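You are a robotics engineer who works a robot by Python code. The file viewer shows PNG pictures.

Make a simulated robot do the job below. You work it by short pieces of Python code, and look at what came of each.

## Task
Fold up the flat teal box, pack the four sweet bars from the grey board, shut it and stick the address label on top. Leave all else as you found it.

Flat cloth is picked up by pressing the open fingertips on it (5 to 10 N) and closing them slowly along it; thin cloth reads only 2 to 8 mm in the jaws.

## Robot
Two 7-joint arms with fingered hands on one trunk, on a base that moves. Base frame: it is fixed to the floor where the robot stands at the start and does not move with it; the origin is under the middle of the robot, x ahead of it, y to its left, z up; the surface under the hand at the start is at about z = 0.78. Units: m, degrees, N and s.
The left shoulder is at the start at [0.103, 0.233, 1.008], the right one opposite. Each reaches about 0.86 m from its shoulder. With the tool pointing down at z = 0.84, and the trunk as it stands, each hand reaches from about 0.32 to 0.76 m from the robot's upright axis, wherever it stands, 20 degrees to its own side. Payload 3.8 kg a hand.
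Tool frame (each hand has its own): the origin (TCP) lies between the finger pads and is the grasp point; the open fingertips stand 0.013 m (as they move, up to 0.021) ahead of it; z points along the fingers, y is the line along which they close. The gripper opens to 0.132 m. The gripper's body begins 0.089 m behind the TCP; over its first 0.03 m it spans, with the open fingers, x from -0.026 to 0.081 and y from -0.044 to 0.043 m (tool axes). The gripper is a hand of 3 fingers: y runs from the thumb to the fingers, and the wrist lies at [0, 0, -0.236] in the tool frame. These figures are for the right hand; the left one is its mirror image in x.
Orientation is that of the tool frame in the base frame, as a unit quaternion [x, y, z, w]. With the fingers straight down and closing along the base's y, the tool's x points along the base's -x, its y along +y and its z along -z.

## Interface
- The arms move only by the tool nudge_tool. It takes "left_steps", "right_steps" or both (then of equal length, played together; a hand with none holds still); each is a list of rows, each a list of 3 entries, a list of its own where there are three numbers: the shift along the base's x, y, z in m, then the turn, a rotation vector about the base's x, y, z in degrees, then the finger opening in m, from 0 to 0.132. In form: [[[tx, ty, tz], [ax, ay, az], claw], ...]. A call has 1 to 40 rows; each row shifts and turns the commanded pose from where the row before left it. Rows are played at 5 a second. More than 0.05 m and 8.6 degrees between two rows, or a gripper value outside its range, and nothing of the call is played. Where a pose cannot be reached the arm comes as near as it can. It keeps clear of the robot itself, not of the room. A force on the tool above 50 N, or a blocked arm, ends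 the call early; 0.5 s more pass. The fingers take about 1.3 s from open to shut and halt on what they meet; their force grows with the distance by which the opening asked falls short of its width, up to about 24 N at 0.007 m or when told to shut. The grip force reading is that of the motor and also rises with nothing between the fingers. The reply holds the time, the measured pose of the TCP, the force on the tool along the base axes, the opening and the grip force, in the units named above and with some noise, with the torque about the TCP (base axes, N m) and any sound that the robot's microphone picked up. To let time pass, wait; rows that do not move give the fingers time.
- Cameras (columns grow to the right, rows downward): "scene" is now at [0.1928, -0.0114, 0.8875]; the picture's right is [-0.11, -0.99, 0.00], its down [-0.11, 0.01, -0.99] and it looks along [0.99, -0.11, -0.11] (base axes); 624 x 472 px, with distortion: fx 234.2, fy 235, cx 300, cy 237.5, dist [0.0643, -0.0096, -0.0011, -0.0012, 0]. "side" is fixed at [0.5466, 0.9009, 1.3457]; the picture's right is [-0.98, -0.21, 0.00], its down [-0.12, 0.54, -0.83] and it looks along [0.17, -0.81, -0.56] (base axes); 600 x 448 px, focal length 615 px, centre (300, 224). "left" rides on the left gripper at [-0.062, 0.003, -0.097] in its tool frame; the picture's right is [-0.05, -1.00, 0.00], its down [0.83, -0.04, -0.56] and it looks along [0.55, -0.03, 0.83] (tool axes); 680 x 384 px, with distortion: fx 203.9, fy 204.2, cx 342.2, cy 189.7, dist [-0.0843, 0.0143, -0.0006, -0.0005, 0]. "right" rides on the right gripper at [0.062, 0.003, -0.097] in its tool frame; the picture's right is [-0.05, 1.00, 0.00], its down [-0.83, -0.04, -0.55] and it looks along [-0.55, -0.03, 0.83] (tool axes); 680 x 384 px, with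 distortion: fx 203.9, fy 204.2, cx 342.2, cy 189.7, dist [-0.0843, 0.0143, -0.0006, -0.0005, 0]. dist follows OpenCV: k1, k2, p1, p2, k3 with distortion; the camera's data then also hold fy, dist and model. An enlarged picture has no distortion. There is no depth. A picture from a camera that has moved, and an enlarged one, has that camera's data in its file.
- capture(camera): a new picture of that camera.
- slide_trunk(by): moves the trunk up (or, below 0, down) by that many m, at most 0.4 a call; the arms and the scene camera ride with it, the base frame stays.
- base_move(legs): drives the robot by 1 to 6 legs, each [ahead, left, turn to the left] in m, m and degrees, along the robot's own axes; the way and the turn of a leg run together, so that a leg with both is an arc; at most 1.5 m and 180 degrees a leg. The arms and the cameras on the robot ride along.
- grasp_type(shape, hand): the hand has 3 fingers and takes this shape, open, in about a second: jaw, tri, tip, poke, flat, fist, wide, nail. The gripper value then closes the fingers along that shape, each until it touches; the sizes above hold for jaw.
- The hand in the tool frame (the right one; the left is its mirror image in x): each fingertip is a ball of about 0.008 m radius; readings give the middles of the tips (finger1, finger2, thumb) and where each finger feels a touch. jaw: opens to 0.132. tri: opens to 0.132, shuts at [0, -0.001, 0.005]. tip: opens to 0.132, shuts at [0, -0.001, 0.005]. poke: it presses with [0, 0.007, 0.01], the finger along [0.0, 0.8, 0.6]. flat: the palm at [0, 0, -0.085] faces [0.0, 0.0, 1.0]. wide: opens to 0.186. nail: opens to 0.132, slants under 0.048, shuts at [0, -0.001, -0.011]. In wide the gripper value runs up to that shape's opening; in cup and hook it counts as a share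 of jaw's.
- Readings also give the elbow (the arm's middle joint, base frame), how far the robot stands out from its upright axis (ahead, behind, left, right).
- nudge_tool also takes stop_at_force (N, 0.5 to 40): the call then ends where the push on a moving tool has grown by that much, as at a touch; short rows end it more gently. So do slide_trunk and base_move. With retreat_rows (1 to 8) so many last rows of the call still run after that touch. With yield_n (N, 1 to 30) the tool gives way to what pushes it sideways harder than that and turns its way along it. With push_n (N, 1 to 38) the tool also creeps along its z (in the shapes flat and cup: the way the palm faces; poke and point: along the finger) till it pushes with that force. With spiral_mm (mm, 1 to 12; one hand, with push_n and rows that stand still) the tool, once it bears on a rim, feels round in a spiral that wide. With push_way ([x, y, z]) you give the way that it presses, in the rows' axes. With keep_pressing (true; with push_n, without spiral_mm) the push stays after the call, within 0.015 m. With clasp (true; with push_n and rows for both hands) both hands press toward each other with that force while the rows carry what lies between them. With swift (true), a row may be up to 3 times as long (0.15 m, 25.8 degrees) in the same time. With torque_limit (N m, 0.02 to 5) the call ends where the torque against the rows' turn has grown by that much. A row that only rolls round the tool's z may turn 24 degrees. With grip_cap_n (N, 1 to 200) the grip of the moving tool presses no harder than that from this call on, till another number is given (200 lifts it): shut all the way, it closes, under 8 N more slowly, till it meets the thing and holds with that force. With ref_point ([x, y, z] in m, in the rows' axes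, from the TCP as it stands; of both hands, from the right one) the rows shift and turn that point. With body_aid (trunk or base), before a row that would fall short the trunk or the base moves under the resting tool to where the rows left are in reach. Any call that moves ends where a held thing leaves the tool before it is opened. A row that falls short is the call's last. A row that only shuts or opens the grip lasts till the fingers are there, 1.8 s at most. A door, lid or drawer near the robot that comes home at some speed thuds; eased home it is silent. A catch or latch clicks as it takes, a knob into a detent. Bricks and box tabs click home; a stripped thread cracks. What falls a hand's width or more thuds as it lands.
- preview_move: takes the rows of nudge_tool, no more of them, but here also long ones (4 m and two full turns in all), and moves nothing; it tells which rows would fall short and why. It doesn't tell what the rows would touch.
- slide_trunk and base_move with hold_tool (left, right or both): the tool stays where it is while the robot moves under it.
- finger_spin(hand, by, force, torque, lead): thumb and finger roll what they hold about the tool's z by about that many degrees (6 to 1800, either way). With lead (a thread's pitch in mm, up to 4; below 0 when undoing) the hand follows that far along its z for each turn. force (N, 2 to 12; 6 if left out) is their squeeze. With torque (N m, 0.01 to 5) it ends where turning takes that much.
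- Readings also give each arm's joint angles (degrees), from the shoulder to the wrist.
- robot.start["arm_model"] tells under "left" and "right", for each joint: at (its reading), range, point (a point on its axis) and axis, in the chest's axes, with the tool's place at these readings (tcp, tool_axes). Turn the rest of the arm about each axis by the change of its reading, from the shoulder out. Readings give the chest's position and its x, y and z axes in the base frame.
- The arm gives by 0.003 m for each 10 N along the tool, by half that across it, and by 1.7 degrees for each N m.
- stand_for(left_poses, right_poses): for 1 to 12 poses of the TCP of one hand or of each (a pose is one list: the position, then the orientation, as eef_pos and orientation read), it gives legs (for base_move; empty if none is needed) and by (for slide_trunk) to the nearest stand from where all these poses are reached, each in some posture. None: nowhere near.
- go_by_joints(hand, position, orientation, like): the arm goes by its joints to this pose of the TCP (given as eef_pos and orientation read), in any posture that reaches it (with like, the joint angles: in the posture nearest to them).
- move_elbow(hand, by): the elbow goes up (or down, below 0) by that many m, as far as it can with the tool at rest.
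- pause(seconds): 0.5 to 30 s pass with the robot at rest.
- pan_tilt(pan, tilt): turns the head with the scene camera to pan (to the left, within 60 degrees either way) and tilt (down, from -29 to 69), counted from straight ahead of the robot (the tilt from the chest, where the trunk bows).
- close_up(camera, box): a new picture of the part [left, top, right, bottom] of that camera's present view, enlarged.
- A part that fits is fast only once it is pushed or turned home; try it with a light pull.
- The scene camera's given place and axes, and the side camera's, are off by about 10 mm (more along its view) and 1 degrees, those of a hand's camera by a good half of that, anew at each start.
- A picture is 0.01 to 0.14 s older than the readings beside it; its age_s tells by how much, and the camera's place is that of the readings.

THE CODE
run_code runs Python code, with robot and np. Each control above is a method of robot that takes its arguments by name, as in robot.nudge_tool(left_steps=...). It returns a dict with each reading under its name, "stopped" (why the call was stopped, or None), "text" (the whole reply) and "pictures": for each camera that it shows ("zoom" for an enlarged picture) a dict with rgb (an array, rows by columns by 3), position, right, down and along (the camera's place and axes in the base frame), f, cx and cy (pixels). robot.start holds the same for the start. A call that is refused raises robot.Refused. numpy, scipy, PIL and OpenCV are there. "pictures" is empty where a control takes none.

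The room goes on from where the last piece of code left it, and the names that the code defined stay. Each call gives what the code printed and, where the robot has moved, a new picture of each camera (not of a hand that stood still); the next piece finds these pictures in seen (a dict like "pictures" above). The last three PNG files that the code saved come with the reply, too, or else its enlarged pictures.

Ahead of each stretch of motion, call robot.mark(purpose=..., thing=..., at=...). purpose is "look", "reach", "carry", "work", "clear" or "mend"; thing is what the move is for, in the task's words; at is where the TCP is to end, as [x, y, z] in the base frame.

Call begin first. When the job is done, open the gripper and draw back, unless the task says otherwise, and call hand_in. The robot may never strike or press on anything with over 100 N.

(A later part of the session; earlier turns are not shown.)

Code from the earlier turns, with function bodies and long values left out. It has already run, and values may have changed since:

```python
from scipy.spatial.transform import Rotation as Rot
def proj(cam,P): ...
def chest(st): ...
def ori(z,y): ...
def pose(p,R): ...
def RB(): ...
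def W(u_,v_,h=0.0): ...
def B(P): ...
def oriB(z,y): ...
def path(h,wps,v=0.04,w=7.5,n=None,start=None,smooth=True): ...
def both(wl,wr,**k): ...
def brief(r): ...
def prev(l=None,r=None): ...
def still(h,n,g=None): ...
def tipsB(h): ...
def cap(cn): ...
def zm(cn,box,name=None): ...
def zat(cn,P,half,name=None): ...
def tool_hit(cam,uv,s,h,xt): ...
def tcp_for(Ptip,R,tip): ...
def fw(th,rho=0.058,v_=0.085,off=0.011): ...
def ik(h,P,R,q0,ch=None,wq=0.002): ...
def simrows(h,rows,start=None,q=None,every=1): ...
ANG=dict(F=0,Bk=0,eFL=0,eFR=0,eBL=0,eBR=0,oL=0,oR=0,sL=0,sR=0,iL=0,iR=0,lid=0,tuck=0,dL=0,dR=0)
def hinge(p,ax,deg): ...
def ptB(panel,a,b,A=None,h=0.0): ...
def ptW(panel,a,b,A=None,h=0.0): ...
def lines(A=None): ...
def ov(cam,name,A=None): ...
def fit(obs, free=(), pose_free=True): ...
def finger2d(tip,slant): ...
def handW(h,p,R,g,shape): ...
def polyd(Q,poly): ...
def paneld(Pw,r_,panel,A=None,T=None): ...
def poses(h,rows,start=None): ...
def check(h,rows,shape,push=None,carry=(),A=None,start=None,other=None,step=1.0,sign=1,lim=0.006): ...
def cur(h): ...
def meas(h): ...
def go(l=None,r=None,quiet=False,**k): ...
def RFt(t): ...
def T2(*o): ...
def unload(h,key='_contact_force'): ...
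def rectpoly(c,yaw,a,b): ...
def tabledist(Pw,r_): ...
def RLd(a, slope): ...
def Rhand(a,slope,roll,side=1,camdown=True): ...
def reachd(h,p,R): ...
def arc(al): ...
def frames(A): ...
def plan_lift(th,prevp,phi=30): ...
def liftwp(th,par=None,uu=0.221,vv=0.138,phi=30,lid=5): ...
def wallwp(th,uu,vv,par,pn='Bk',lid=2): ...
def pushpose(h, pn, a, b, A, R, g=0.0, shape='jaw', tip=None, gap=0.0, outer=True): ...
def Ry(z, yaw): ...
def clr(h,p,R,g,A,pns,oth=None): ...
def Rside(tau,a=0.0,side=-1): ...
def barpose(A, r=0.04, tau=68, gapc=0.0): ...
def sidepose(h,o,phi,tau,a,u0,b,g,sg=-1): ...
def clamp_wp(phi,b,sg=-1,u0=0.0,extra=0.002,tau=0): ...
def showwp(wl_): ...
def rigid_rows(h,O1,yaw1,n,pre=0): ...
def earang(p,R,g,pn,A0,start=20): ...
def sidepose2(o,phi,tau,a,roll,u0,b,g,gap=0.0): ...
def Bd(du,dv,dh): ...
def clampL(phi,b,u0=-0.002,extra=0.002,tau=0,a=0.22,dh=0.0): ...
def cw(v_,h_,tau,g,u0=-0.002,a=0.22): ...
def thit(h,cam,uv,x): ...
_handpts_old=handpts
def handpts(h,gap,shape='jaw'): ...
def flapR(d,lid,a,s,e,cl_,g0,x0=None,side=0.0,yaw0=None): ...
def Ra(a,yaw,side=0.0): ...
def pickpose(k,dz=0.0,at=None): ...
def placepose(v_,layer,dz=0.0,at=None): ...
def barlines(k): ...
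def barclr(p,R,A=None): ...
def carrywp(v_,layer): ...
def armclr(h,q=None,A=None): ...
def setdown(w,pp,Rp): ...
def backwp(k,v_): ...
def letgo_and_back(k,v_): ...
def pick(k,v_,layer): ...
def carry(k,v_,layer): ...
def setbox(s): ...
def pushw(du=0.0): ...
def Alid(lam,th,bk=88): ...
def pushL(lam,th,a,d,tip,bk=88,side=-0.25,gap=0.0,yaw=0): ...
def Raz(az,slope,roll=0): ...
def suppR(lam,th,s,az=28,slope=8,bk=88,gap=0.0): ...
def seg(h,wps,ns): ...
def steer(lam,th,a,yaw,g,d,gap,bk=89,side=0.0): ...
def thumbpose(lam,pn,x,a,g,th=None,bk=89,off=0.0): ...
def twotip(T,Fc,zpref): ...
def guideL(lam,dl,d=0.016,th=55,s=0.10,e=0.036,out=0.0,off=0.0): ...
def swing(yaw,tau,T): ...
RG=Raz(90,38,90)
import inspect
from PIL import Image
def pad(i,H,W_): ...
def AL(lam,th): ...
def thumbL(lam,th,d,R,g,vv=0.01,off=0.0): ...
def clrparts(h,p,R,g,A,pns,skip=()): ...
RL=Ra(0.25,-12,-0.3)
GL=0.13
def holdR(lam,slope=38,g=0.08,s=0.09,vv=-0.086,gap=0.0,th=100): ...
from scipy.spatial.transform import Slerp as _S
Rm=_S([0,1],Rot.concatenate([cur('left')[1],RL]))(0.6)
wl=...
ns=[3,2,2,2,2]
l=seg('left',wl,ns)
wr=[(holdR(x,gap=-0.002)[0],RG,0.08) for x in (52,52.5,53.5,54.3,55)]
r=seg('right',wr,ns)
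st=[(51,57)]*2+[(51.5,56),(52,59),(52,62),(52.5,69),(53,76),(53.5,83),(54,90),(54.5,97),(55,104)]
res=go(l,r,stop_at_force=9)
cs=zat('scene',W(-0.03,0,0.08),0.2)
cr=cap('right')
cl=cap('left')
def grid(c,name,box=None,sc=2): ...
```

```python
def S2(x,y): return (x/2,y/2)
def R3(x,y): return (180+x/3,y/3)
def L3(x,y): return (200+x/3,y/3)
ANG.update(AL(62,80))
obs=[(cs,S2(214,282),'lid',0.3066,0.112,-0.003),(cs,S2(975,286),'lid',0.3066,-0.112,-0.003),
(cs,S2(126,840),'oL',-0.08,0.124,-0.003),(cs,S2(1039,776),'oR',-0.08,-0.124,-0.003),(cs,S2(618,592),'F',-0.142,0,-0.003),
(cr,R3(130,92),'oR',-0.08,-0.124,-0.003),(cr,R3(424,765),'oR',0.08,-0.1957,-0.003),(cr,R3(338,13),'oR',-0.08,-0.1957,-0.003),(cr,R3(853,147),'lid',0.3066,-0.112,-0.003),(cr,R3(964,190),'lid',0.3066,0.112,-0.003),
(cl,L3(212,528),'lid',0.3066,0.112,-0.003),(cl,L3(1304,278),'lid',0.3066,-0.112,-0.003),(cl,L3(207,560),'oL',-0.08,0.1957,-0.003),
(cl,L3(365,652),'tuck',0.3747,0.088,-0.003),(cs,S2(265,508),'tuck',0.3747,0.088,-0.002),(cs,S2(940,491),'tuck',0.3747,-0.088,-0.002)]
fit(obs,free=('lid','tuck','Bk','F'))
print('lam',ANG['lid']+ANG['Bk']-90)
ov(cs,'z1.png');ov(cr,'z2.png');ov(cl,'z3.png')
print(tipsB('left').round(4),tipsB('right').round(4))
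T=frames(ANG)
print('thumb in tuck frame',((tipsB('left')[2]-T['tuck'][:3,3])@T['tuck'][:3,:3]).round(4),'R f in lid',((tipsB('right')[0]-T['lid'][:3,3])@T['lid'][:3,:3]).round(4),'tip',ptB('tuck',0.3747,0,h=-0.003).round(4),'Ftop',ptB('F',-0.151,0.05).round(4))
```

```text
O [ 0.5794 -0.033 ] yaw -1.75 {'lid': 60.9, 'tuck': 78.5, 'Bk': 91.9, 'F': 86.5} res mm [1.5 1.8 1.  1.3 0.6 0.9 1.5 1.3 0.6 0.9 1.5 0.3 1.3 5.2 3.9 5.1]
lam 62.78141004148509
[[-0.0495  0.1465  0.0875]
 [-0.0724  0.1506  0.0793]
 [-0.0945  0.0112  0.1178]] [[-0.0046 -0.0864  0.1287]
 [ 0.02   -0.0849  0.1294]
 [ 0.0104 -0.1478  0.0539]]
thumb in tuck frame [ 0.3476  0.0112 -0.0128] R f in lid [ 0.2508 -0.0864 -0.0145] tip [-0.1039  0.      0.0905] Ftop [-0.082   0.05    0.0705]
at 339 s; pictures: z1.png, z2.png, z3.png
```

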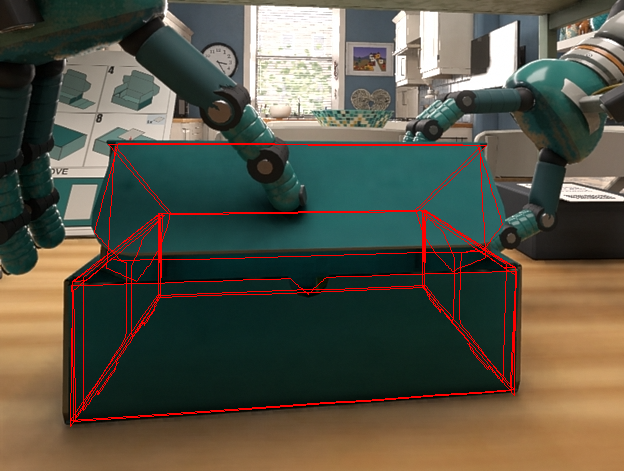

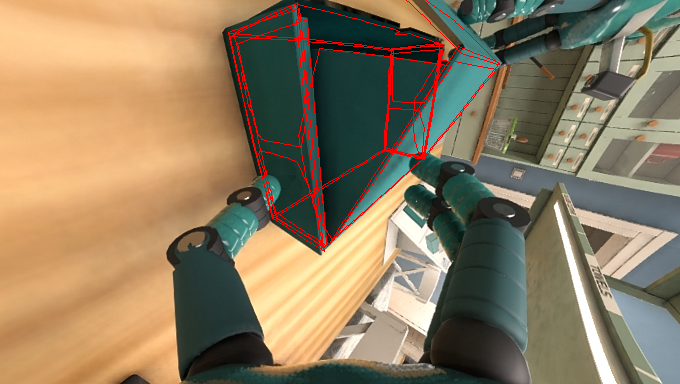

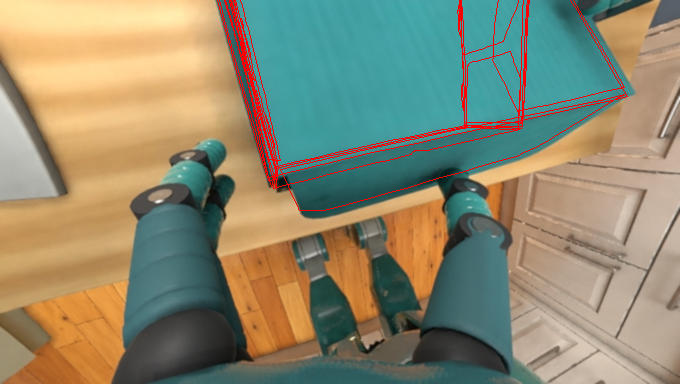

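```python
def AL(lam,th): return dict(ANG,Bk=91.5,lid=lam-1.5,tuck=th,dL=90,dR=90)
def backR(lam,vT,hT,s,vF,zp,offT=0.0,offF=0.0,th=100):
    A=AL(lam,th);T=ptB('Bk',0.079+hT,vT,A,h=-0.011-offT)
    F0=ptB('lid',0.153+s,vF,A,h=-0.011-offF);Fc=F0.copy()
    for k in range(4):
        p,R,g=twotip(T,Fc,zp);x=RB().inv().apply(R.apply([1,0,0]));Fc=F0-0.012*x
    return p,R,g,A
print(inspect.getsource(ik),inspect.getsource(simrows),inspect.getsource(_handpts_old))
R0=cur('right')[1];out=[]
for vT in (-0.09,-0.07,-0.05,-0.03):
  for hT in (0.045,0.058):
    for s in (0.04,0.06,0.08):
      for dv in (0.0,0.02,0.04,0.06):
        for zp in ((0,1,-0.3),(0,1,-0.6),(0,1,-1.0),(0,1,-1.6)):
            mn=99;ok=True
            for lam in (61,72):
                p,R,g,A=backR(lam,vT,hT,s,vT+dv,zp)
                if g>0.128: ok=False;break
                c=clrparts('right',p,R,g,A,['lid','Bk','oR','sR','dR'],skip=list(range(14,18))+list(range(50,54)));mn=min(mn,min(c.values()))
            if ok and mn>=3:
                z=RB().inv().apply(R.apply([0,0,1]))
                out.append((round(np.degrees((R*R0.inv()).magnitude())),vT,hT,s,dv,zp[2],round(g,3),mn,z.round(2).tolist(),round(float(reachd('right',p,R)),3)))
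out.sort();print(len(out))
for vT in (-0.09,-0.07,-0.05,-0.03):
    for o in [o for o in out if o[1]==vT][:8]: print(o)
```

```text
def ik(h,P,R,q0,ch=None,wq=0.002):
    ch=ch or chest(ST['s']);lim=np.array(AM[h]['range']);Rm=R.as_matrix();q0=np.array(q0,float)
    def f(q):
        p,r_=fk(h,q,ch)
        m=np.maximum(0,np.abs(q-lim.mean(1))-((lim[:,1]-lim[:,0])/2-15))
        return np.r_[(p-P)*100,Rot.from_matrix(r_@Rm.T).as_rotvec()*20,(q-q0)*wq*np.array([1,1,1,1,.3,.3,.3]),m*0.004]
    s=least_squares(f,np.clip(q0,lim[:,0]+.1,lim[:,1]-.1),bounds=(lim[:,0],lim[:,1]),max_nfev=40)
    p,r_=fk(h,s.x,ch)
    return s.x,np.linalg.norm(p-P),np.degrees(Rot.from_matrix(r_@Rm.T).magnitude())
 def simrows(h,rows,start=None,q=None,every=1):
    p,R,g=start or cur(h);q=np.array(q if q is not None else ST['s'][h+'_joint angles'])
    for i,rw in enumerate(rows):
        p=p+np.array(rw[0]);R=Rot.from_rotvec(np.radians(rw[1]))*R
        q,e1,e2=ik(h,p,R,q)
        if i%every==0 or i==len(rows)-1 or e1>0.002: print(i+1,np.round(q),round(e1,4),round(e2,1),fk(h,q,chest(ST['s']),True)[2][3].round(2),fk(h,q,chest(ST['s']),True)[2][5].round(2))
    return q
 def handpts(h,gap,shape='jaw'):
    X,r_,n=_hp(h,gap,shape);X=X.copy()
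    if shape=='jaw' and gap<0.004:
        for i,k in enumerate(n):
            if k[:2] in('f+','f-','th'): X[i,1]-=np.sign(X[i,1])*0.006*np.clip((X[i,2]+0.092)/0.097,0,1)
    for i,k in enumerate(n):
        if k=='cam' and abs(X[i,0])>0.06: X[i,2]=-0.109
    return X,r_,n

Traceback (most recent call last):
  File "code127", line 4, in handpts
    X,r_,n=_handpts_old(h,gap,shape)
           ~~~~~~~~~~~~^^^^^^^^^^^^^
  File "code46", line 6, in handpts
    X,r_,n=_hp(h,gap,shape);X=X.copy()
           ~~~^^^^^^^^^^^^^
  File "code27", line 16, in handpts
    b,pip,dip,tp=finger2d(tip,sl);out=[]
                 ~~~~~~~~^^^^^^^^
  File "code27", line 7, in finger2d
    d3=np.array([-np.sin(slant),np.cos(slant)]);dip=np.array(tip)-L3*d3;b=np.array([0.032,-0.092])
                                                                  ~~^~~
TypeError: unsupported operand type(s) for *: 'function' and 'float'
at 339 s; pictures: none, as the robot has not moved
```

```python
L3=0.0215
R0=cur('right')[1];out=[]
for vT in (-0.09,-0.07,-0.05,-0.03):
  for hT in (0.045,0.058):
    for s in (0.04,0.06,0.08):
      for dv in (0.0,0.02,0.04,0.06):
        for zp in ((0,1,-0.3),(0,1,-0.6),(0,1,-1.0),(0,1,-1.6)):
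            mn=99;ok=True
            for lam in (61,72):
                p,R,g,A=backR(lam,vT,hT,s,vT+dv,zp)
                if g>0.128: ok=False;break
                c=clrparts('right',p,R,g,A,['lid','Bk','oR','sR','dR'],skip=list(range(14,18))+list(range(50,54)));mn=min(mn,min(c.values()))
            if ok and mn>=3:
                z=RB().inv().apply(R.apply([0,0,1]))
                out.append((round(np.degrees((R*R0.inv()).magnitude())),vT,hT,s,dv,zp[2],round(g,3),mn,z.round(2).tolist(),round(float(reachd('right',p,R)),3)))
out.sort();print(len(out))
for vT in (-0.09,-0.07,-0.05,-0.03):
    for o in [o for o in out if o[1]==vT][:8]: print(o)
```

```text
210
(25, -0.09, 0.045, 0.04, 0.04, -1.0, 0.062, 3, [-0.04, 0.76, -0.65], 0.501)
(26, -0.09, 0.045, 0.04, 0.04, -1.6, 0.062, 4, [-0.13, 0.72, -0.69], 0.52)
(30, -0.09, 0.058, 0.04, 0.04, -1.6, 0.054, 4, [-0.07, 0.63, -0.77], 0.506)
(32, -0.09, 0.045, 0.04, 0.02, -1.0, 0.053, 5, [-0.16, 0.86, -0.49], 0.536)
(32, -0.09, 0.045, 0.04, 0.02, -0.6, 0.053, 3, [-0.06, 0.91, -0.42], 0.517)
(32, -0.09, 0.045, 0.06, 0.06, -1.6, 0.088, 3, [-0.08, 0.63, -0.77], 0.499)
(34, -0.09, 0.045, 0.04, 0.02, -1.6, 0.053, 6, [-0.26, 0.79, -0.55], 0.557)
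(34, -0.09, 0.045, 0.06, 0.04, -1.0, 0.078, 3, [-0.07, 0.77, -0.63], 0.498)
(25, -0.07, 0.045, 0.04, 0.04, -1.0, 0.062, 3, [-0.04, 0.76, -0.65], 0.5)
(26, -0.07, 0.045, 0.04, 0.04, -1.6, 0.062, 4, [-0.13, 0.72, -0.69], 0.52)
(30, -0.07, 0.058, 0.04, 0.04, -1.6, 0.054, 4, [-0.07, 0.63, -0.77], 0.507)
(32, -0.07, 0.045, 0.04, 0.02, -1.0, 0.053, 5, [-0.16, 0.86, -0.49], 0.534)
(32, -0.07, 0.045, 0.04, 0.02, -0.6, 0.053, 3, [-0.06, 0.91, -0.42], 0.515)
(32, -0.07, 0.045, 0.06, 0.06, -1.6, 0.088, 3, [-0.08, 0.63, -0.77], 0.499)
(34, -0.07, 0.045, 0.04, 0.02, -1.6, 0.053, 6, [-0.26, 0.79, -0.55], 0.555)
(34, -0.07, 0.045, 0.06, 0.04, -1.0, 0.078, 3, [-0.07, 0.77, -0.63], 0.497)
(25, -0.05, 0.045, 0.04, 0.04, -1.0, 0.062, 3, [-0.04, 0.76, -0.65], 0.5)
(26, -0.05, 0.045, 0.04, 0.04, -1.6, 0.062, 4, [-0.13, 0.72, -0.69], 0.52)
(30, -0.05, 0.058, 0.04, 0.04, -1.6, 0.054, 4, [-0.07, 0.63, -0.77], 0.508)
(32, -0.05, 0.045, 0.04, 0.02, -1.0, 0.053, 5, [-0.16, 0.86, -0.49], 0.533)
(32, -0.05, 0.045, 0.04, 0.02, -0.6, 0.053, 3, [-0.06, 0.91, -0.42], 0.513)
(32, -0.05, 0.045, 0.06, 0.06, -1.6, 0.088, 3, [-0.08, 0.63, -0.77], 0.501)
(34, -0.05, 0.045, 0.04, 0.02, -1.6, 0.053, 6, [-0.26, 0.79, -0.55], 0.555)
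(34, -0.05, 0.045, 0.06, 0.04, -1.0, 0.078, 3, [-0.07, 0.77, -0.63], 0.497)
(26, -0.03, 0.045, 0.04, 0.04, -1.6, 0.062, 4, [-0.13, 0.72, -0.69], 0.521)
(30, -0.03, 0.058, 0.04, 0.04, -1.6, 0.054, 4, [-0.07, 0.63, -0.77], 0.51)
(32, -0.03, 0.045, 0.04, 0.02, -1.0, 0.053, 5, [-0.16, 0.86, -0.49], 0.532)
(32, -0.03, 0.045, 0.04, 0.02, -0.6, 0.053, 3, [-0.06, 0.91, -0.42], 0.512)
(32, -0.03, 0.045, 0.06, 0.06, -1.6, 0.088, 3, [-0.08, 0.63, -0.77], 0.503)
(34, -0.03, 0.045, 0.04, 0.02, -1.6, 0.053, 6, [-0.26, 0.79, -0.55], 0.555)
(35, -0.03, 0.058, 0.04, 0.02, -1.0, 0.045, 4, [-0.12, 0.81, -0.58], 0.519)
(35, -0.03, 0.058, 0.04, 0.02, -0.6, 0.045, 3, [-0.02, 0.87, -0.49], 0.497)
at 339 s; pictures: none, as the robot has not moved
```

```python
ZP=(0,1,-1.3)
def bR(lam,vT=-0.045,offT=0.0,offF=0.0,s=0.058,hT=0.05): return backR(lam,vT,hT,s,vT+0.04,ZP,offT,offF)
w2=bR(62,-0.140,0.013,0.009);w3=bR(62,-0.07,0.008,0.006);w4=bR(62.5,-0.045,0.0,0.001)
Rm=_S([0,1],Rot.concatenate([cur('right')[1],w2[1]]))(0.6)
w1=(tcp_for(W(0.065,-0.153,0.056),Rm,[0,-0.04-0.008,0.005]),Rm,0.08)
r=path('right',[w1,w2[:3],w3[:3],w4[:3]+(0.015,)],v=0.035)
A=AL(62.5,77);pl,Rl,gl=cur('left')
for p,R,g in poses('right',r): print(B(p).round(3),round(g,3),'th',B(p+R.apply([0,-g/2-0.008,0.005])).round(3),clr('right',p,R,g,A,['lid','Bk','oR','sR','dR'],oth=handW('left',pl,Rl,gl,'jaw')[:2]))
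simrows('right',r,every=2)
print(robot.preview_move(right_steps=r)['text'][:300])
```

```text
[ 0.022 -0.127  0.096] 0.08 th [ 0.029 -0.152  0.055] {'lid': 7, 'Bk': 49, 'oR': 20, 'sR': 26, 'dR': 14, 'tab': 50, 'oth': 130, 'reach': 0.466}
[ 0.036 -0.13   0.096] 0.08 th [ 0.048 -0.154  0.055] {'lid': 10, 'Bk': 36, 'oR': 22, 'sR': 27, 'dR': 13, 'tab': 50, 'oth': 139, 'reach': 0.486}
[ 0.049 -0.131  0.096] 0.08 th [ 0.066 -0.153  0.056] {'lid': 12, 'Bk': 26, 'oR': 21, 'sR': 26, 'dR': 14, 'tab': 51, 'oth': 147, 'reach': 0.505}
[ 0.065 -0.127  0.091] 0.083 th [ 0.088 -0.148  0.052] {'lid': 12, 'Bk': 21, 'oR': 17, 'sR': 25, 'dR': 15, 'tab': 47, 'oth': 154, 'reach': 0.526}
[ 0.073 -0.12   0.088] 0.085 th [ 0.1   -0.139  0.049] {'lid': 9, 'Bk': 20, 'oR': 17, 'sR': 28, 'dR': 14, 'tab': 44, 'oth': 153, 'reach': 0.537}
[ 0.072 -0.089  0.087] 0.083 th [ 0.098 -0.108  0.049] {'lid': 8, 'Bk': 11, 'oR': 13, 'sR': 22, 'dR': 25, 'tab': 44, 'oth': 134, 'reach': 0.531}
[ 0.07  -0.053  0.086] 0.081 th [ 0.095 -0.072  0.049] {'lid': 7, 'Bk': 8, 'oR': 18, 'sR': 21, 'dR': 22, 'tab': 44, 'oth': 118, 'reach': 0.526}
[ 0.068 -0.036  0.085] 0.078 th [ 0.092 -0.055  0.049] {'lid': 4, 'Bk': 5, 'oR': 20, 'sR': 20, 'dR': 19, 'tab': 44, 'oth': 113, 'reach': 0.521}
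[ 0.065 -0.026  0.084] 0.075 th [ 0.087 -0.045  0.049] {'lid': 1, 'Bk': 0, 'oR': 22, 'sR': 21, 'dR': 18, 'tab': 44, 'oth': 109, 'reach': 0.516}
1 [ 70.  69. -29.  94. 121. -74. -66.] 0.0 0.0 [ 0.35 -0.49  0.97] [ 0.61 -0.35  1.02]
3 [ 76.  64. -30.  83. 120. -82. -83.] 0.0 0.0 [ 0.38 -0.46  0.96] [ 0.65 -0.35  1.02]
5 [ 81.  58. -32.  73. 117. -88. -98.] 0.0 0.0 [ 0.4  -0.43  0.96] [ 0.68 -0.34  1.02]
7 [ 83.  52. -34.  77. 112. -82. -90.] 0.0 0.0 [ 0.42 -0.4   0.95] [ 0.68 -0.27  1.02]
9 [ 83.  50. -34.  80. 109. -79. -84.] 0.0 0.0 [ 0.42 -0.4   0.95] [ 0.67 -0.24  1.02]
every row is in reach
right fingertips at the last pose, as now bent (base frame): [[0.61, -0.037, 0.892], [0.63, -0.028, 0.899], [0.668, -0.084, 0.828]]
at 339 s; pictures: scene, side
```

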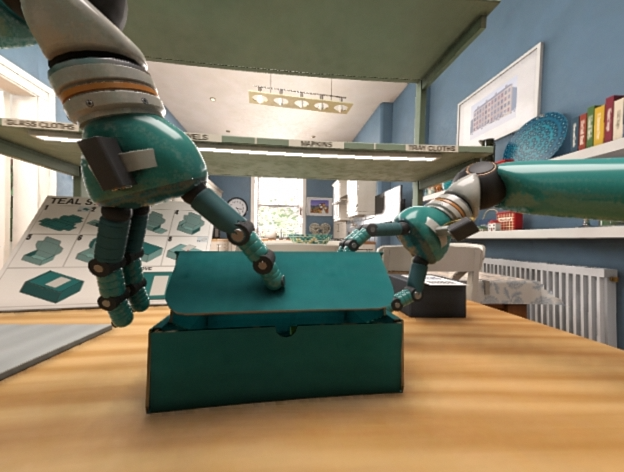

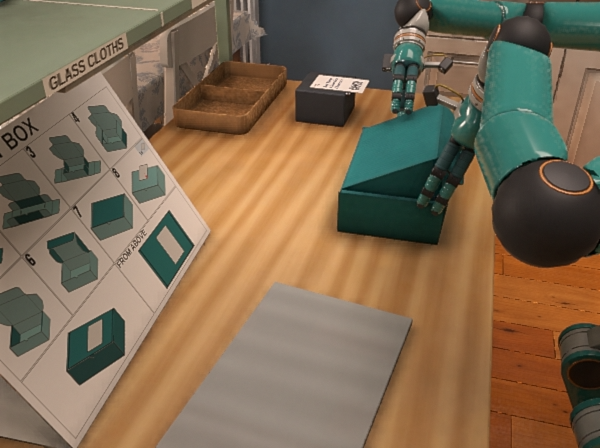

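```python
for i,rw in enumerate(r): rw[2]=0.08 if i<len(r)-1 else float(w4[2])
robot.mark(purpose='mend',thing='box (backstop against sliding)',at=list(map(float,w4[0])))
res=go(None,r+still('right',1,float(w4[2])))
print(tipsB('right').round(4),res['left_contact_force'])
cr=cap('right');ov(cr,'z2.png');cd=zat('side',W(0,0,0.08),0.17);ov(cd,'z3.png')
```

```text
left B [-0.0802  0.0825  0.1071] z [ 0.26 -0.29 -0.92] y [ 0.23  0.94 -0.23] F [-1.2, 0.2, 1.9] gap 0.1295 gf 0.1 q [103.  62. -56. 132. -98.  82. -10.]
right B [ 0.0666 -0.0256  0.0822] z [-0.13  0.76 -0.64] y [-0.51  0.5   0.7 ] F [-0.5, -1.0, -0.5] gap 0.0738 gf 0.0 q [ 84.  51. -36.  80. 110. -78. -84.]
t 341.8 stopped None ['left_touch: [-, -, [-0.0029, -0.0711, 0.0108]]', "right joints allow a turn about the tool's z of: [280.0, -90.0]"]
[[ 0.0323 -0.0048  0.1059]
 [ 0.0529  0.0062  0.1141]
 [ 0.0895 -0.0455  0.0485]] [-1.2, 0.2, 1.9]
at 342 s; pictures: scene, right, side, z2.png, z3.png
```

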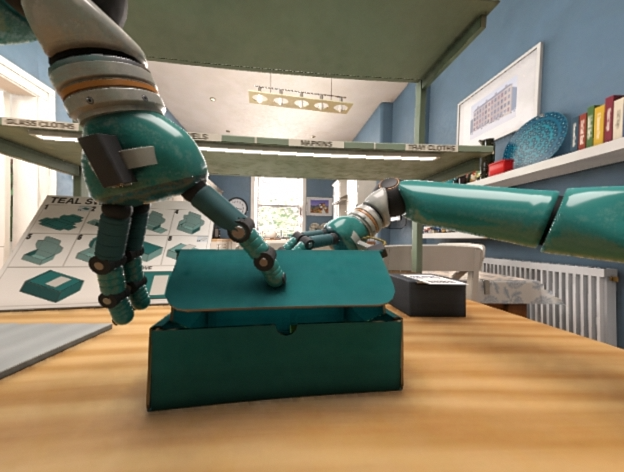

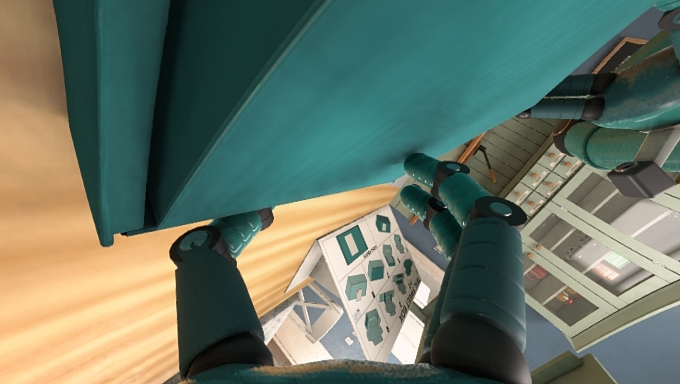

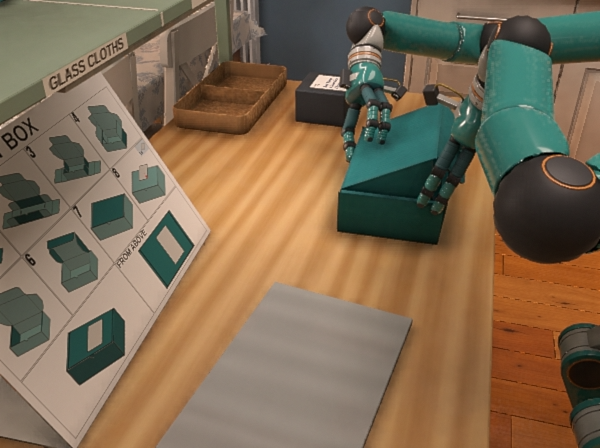

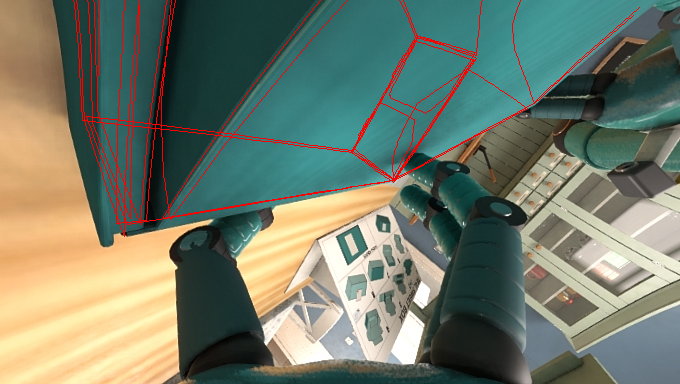

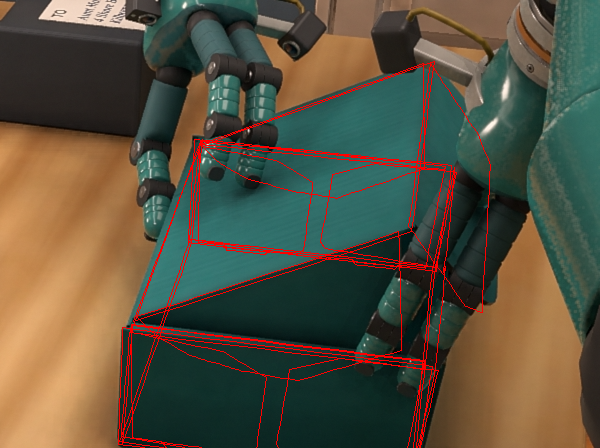

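```python
du=RB().apply([0.003,0,0])
wl=[(thumbL(61.5,88,0.042,RL,GL,vv=0.010)[0]+du*0.8,RL,GL),(thumbL(60.5,97,0.043,RL,GL,vv=0.010)[0]+du,RL,GL),(thumbL(60.5,104,0.044,RL,GL,vv=0.010)[0]+du,RL,GL)]
l=seg('left',wl,[2,2,2])
for (p,R,g),s_ in zip(poses('left',l),[(62,82),(61.5,88),(61,92),(60.5,97),(60.5,100),(60.5,104)]):
    A=AL(*s_);print(s_,B(p+R.apply([0,-g/2-0.008,0.005])).round(4),clrparts('left',p-du,R,g,A,['lid','tuck','dL','oL','F'],skip=range(48,54)),ptB('tuck',0.3747,0,A,h=-0.003).round(4))
robot.mark(purpose='work',thing='tuck flap of the box lid',at=list(map(float,wl[-1][0])))
res=go(l,None,stop_at_force=9)
print(tipsB('left').round(4),tipsB('right').round(4),res['right_contact_force'],res['right_touch'])
ANG.update(AL(61,104))
cs=zat('scene',W(-0.03,0,0.08),0.2);cl=cap('left');cd=zat('side',W(-0.03,0.05,0.08),0.13)
ov(cs,'z1.png');ov(cl,'z2.png');ov(cd,'z3.png')
```

```text
(62, 82) [-0.0893  0.011   0.1159] {'lid': 24, 'tuck': 14, 'dL': 25, 'oL': 19, 'F': 26} [-0.0998  0.      0.0904]
(61.5, 88) [-0.085   0.01    0.1144] {'lid': 22, 'tuck': 12, 'dL': 22, 'oL': 18, 'F': 26} [-0.0938  0.      0.0879]
(61, 92) [-0.0819  0.01    0.1132] {'lid': 21, 'tuck': 11, 'dL': 21, 'oL': 17, 'F': 28} [-0.0895  0.      0.0869]
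(60.5, 97) [-0.0789  0.01    0.112 ] {'lid': 20, 'tuck': 10, 'dL': 20, 'oL': 17, 'F': 29} [-0.0841  0.      0.0858]
(60.5, 100) [-0.0767  0.01    0.1101] {'lid': 20, 'tuck': 8, 'dL': 19, 'oL': 16, 'F': 30} [-0.0808  0.      0.0844]
(60.5, 104) [-0.0745  0.01    0.1082] {'lid': 18, 'tuck': 8, 'dL': 19, 'oL': 15, 'F': 31} [-0.0763  0.      0.0829]
left off target by [-3.1  0.6  0.7]
left B [-0.0621  0.081   0.0968] z [ 0.26 -0.29 -0.92] y [ 0.24  0.94 -0.23] F [-4.3, 0.2, 1.9] gap 0.1288 gf 0.1 q [ 102.   62.  -57.  128. -100.   81.  -14.]
right B [ 0.0671 -0.026   0.0827] z [-0.13  0.76 -0.64] y [-0.51  0.5   0.7 ] F [1.9, -0.7, 1.8] gap 0.0761 gf 0.0 q [ 84.  51. -36.  80. 110. -78. -84.]
t 343.5 stopped None ['left_touch: [-, -, [-0.0061, -0.0712, 0.0081]]', 'right_touch: [[0.0165, 0.0478, 0.0151], -, [0.0058, -0.0428, 0.0047]]', "left joints allow a turn about the tool's z of: [160.0, -190.0]"]
[[-0.0319  0.1463  0.0791]
 [-0.0548  0.1506  0.0709]
 [-0.08    0.0101  0.1104]] [[ 0.0329 -0.0039  0.1068]
 [ 0.0535  0.0058  0.1147]
 [ 0.0902 -0.0464  0.0475]] [1.9, -0.7, 1.8] [[0.0165, 0.0478, 0.0151], None, [0.0058, -0.0428, 0.0047]]
at 344 s; pictures: scene, left, side, z1.png, z2.png, z3.png
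```

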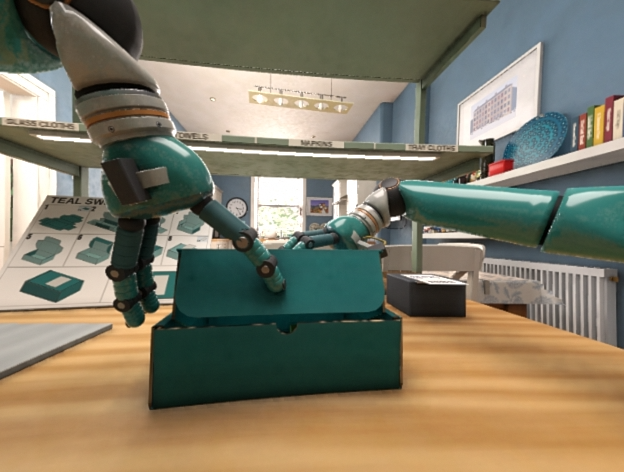

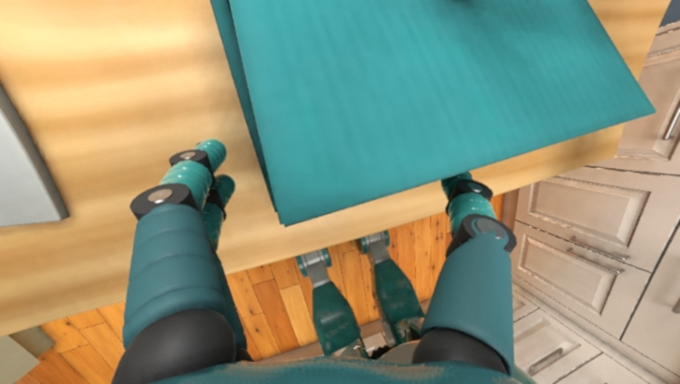

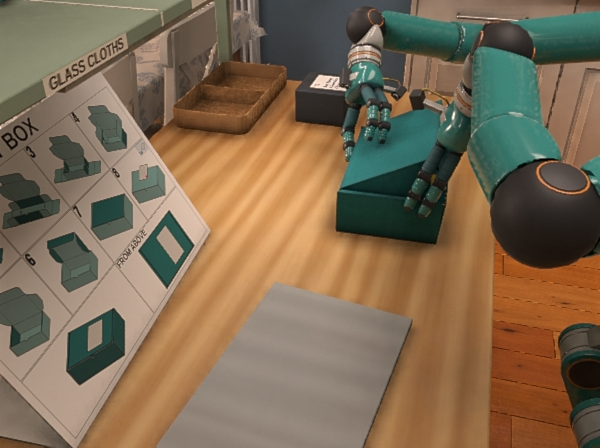

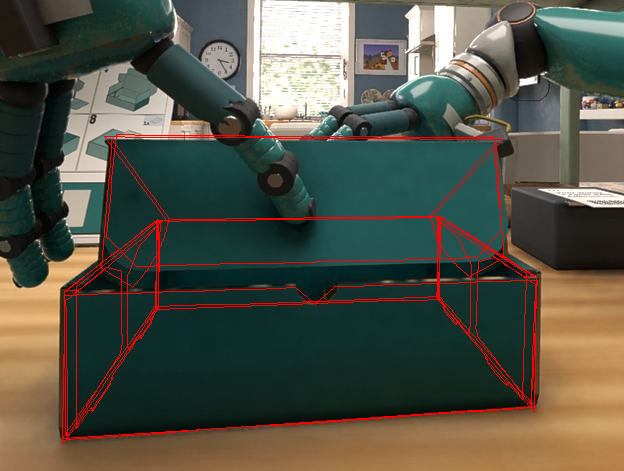

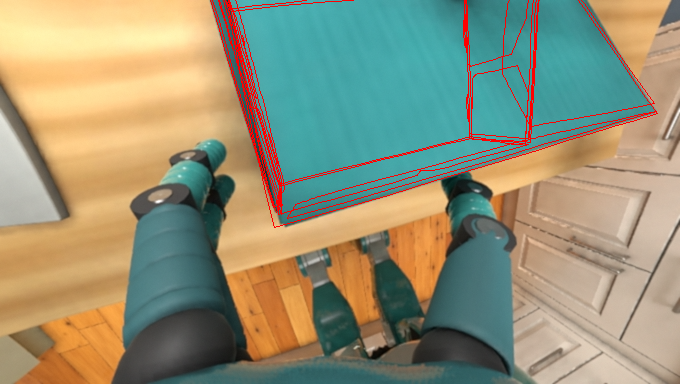

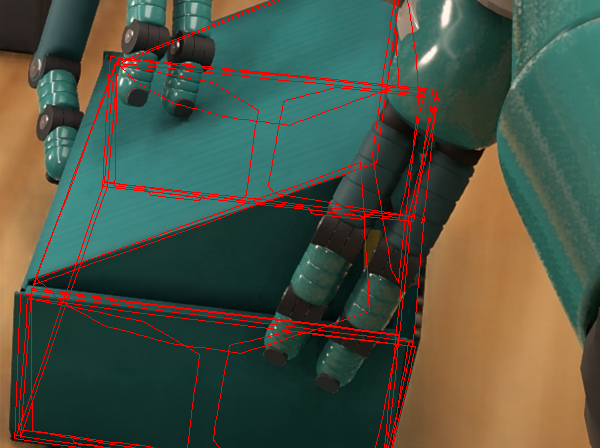

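```python
grid(cs,'z1.png');cz=zm('left',[200,120,400,260]);grid(cz,'z2.png');cz2=zat('side',W(-0.07,0.0,0.08),0.08);grid(cz2,'z3.png')
```

```text
at 344 s; pictures: z1.png, z2.png, z3.png
```

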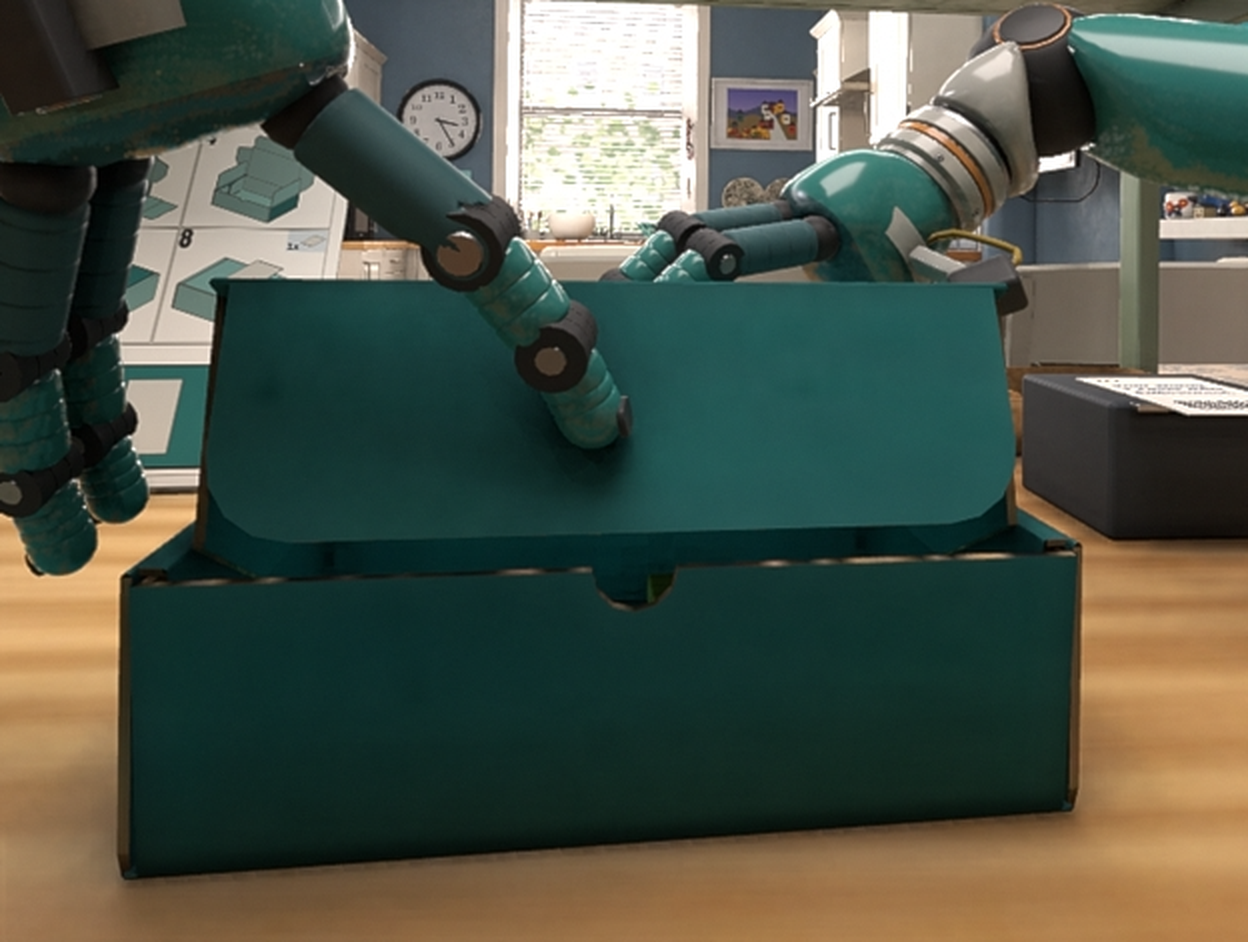

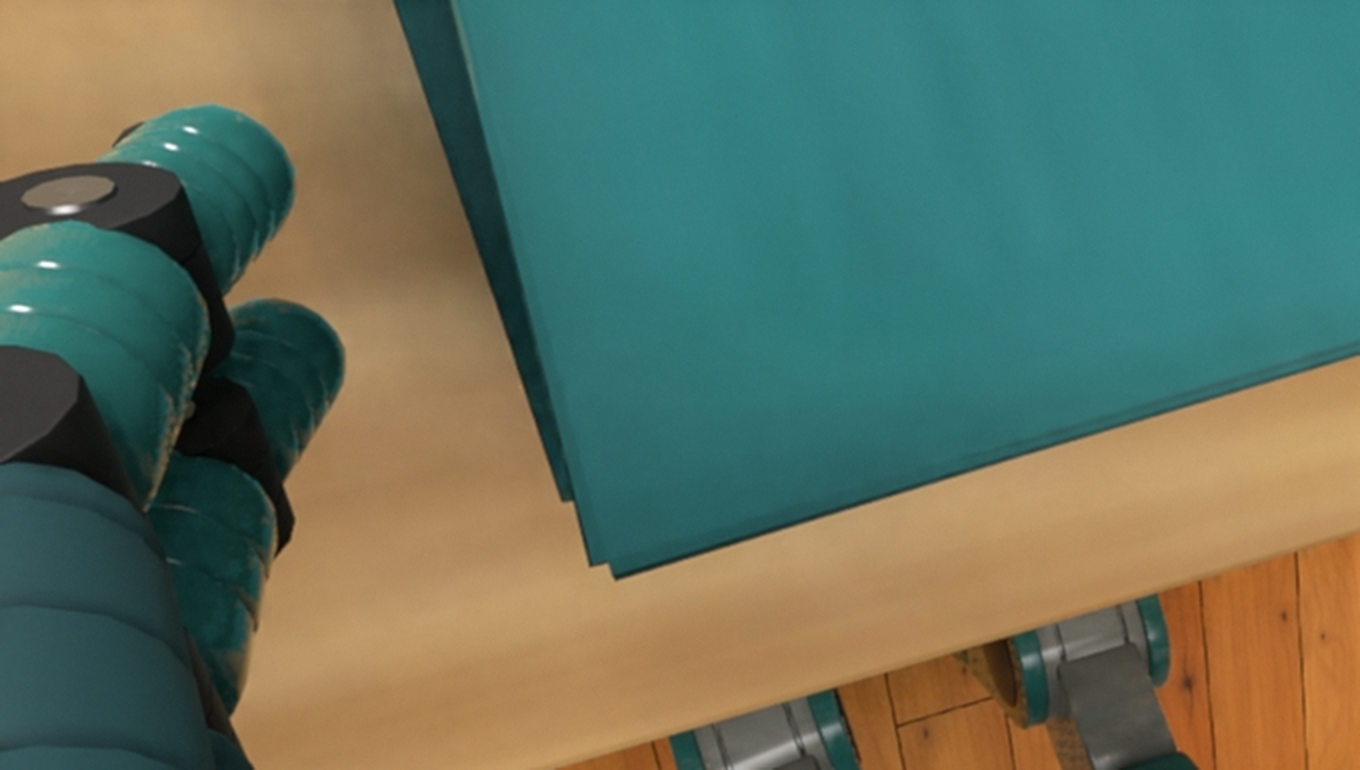

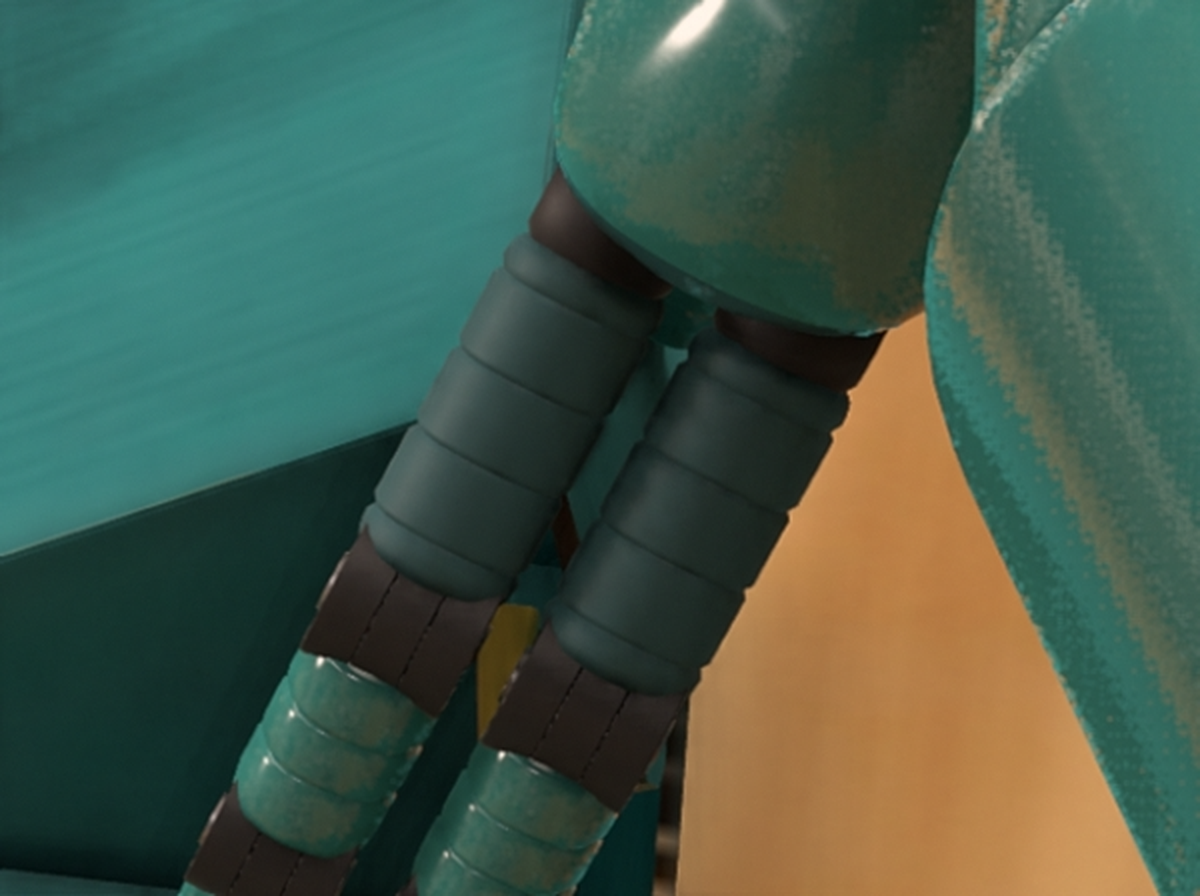

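```python
obs=[(cs,S2(211,280),'lid',0.3066,0.112,-0.003),(cs,S2(1008,285),'lid',0.3066,-0.112,-0.003),
(cs,S2(118,871),'oL',-0.08,0.124,-0.003),(cs,S2(1078,801),'oR',-0.08,-0.124,-0.003),(cs,S2(636,608),'F',-0.142,0,-0.003),
(cz,S2(588,567),'lid',0.3066,0.112,-0.003),(cl,(655,112),'lid',0.3066,-0.112,-0.003),(cz,S2(561,500),'oL',-0.08,0.1957,-0.003),
(cd,(14,292),'oL',0.08,0.1957,-0.003)]
fit(obs,free=('lid','F'))
lam=ANG['lid']+ANG['Bk']-90;print('lam',lam)
cb=B(cl['position']);cr_=ptB('lid',0.3066,0,h=-0.003);print('cam',cb,'crease',cr_,'edge-on lam+th',180-np.degrees(np.arctan2(cb[0]-cr_[0],cb[2]-cr_[2])))
tb=tipsB('left')[2]
for th in (92,95,98,101):
    A=dict(ANG,tuck=th);T=frames(A);print(th,((tb-T['tuck'][:3,3])@T['tuck'][:3,:3]).round(4),'tip',ptB('tuck',0.3747,0,A,h=-0.003).round(4),proj(cs,ptW('tuck',0.3747,0,A,h=-0.003))[0]*2)
print('F top',ptB('F',-0.151,0.05).round(4),tipsB('right').round(4))
```

```text
O [ 0.5813 -0.0342] yaw -1.47 {'lid': 61.4, 'F': 87.4} res mm [0.9 0.  1.3 1.7 0.1 0.8 0.9 0.9 1.5]
lam 62.94907669231398
cam [-0.0316  0.1015  0.209 ] crease [-0.0591  0.      0.1437] edge-on lam+th 157.2250569330378
92 [ 0.3449  0.0117 -0.008 ] tip [-0.0899  0.      0.0813] [638.5872 538.7321]
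95 [ 0.3445  0.0117 -0.01  ] tip [-0.0867  0.      0.0798] [637.534  540.5106]
98 [ 0.344   0.0117 -0.012 ] tip [-0.0834  0.      0.0784] [636.4965 541.4764]
101 [ 0.3434  0.0117 -0.0139] tip [-0.08    0.      0.0773] [635.4778 541.6596]
F top [-0.0807  0.05    0.0705] [[ 0.031  -0.0028  0.1068]
 [ 0.0517  0.0068  0.1147]
 [ 0.0881 -0.0456  0.0475]]
at 344 s; pictures: none, as the robot has not moved
```

```python
base=thumbL(62,95,0.038,RL,GL,vv=0.0117)[0];pL=cur('left')[0]
def dL_(lam,th,extra=0.0): return pL+thumbL(lam,th,0.038,RL,GL,vv=0.0117)[0]-base+RB().apply([extra,0,0])
wl=[(dL_(62,104.5,0.001),RL,GL),(dL_(66.5,104,0.0015),RL,GL),(dL_(70,101,0.0015),RL,GL)]
l=seg('left',wl,[2,2,2])
b0=bR(62.5);pR,RR,gR=cur('right')
def dR_(lam):
    b=bR(lam);return pR+b[0]-b0[0],b[1]*b0[1].inv()*RR,gR+b[2]-b0[2]
for x in (62.5,66.5,70.5): print(B(dR_(x)[0]).round(4),round(dR_(x)[2],4),np.degrees((dR_(x)[1]*RR.inv()).magnitude()).round(1))
for w_ in wl: print(B(w_[0]).round(4),clrparts('left',w_[0]-RB().apply([0.005,0,0]),RL,GL,AL(70,101),['oL','F']))
```

```text
[ 0.0626 -0.0254  0.0838] 0.0749 0.0
[ 0.0612 -0.0251  0.0823] 0.0742 2.6
[ 0.06   -0.0249  0.0807] 0.0735 5.2
[-0.054   0.082   0.0927] {'oL': 16, 'F': 27}
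[-0.0563  0.082   0.0806] {'oL': 16, 'F': 15}
[-0.0594  0.082   0.0718] {'oL': 16, 'F': 5}
at 344 s; pictures: none, as the robot has not moved
```

```python
wr=[(pR,RR,gR),dR_(66.5)[:2]+(gR,),dR_(71)[:2]+(gR,)]
r=seg('right',wr,[2,2,2])
robot.mark(purpose='work',thing='tuck flap into the box',at=list(map(float,wl[-1][0])))
res=go(l,r,stop_at_force=7)
print(tipsB('left').round(4),tipsB('right').round(4))
ANG.update(AL(70,101))
cs=zat('scene',W(-0.05,0,0.07),0.17,'z1.png');cd=zat('side',W(-0.05,0.05,0.08),0.1,'z3.png')
ov(cs,'z2.png')
```

```text
right off target by [ 2.4 -0.6 -3.8]
left B [-0.0609  0.0812  0.0716] z [ 0.26 -0.3  -0.92] y [ 0.24  0.94 -0.23] F [-3.5, 0.4, 1.7] gap 0.1282 gf 0.0 q [ 100.   61.  -58.  128. -104.   80.  -14.]
right B [ 0.0623 -0.0255  0.0767] z [-0.11  0.72 -0.69] y [-0.58  0.52  0.63] F [3.1, 0.2, 1.4] gap 0.0741 gf 0.1 q [ 85.  52. -37.  83. 107. -78. -85.]
t 345.3 stopped None ['left_touch: [-, -, [-0.0071, -0.0707, 0.0074]]', 'right_touch: [[0.0159, 0.0467, 0.0139], -, [0.0056, -0.0415, 0.0043]]', "left joints allow a turn about the tool's z of: [160.0, -200.0]", "right joints allow a turn about the tool's z of: [280.0, -90.0]"]
[[-0.0304  0.1464  0.054 ]
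 [-0.0533  0.1508  0.0457]
 [-0.0775  0.011   0.0853]] [[ 0.0253 -0.0044  0.0971]
 [ 0.0454  0.0076  0.1058]
 [ 0.0891 -0.0456  0.0447]]
at 345 s; pictures: scene, right, left, side, z1.png, z3.png, z2.png
```

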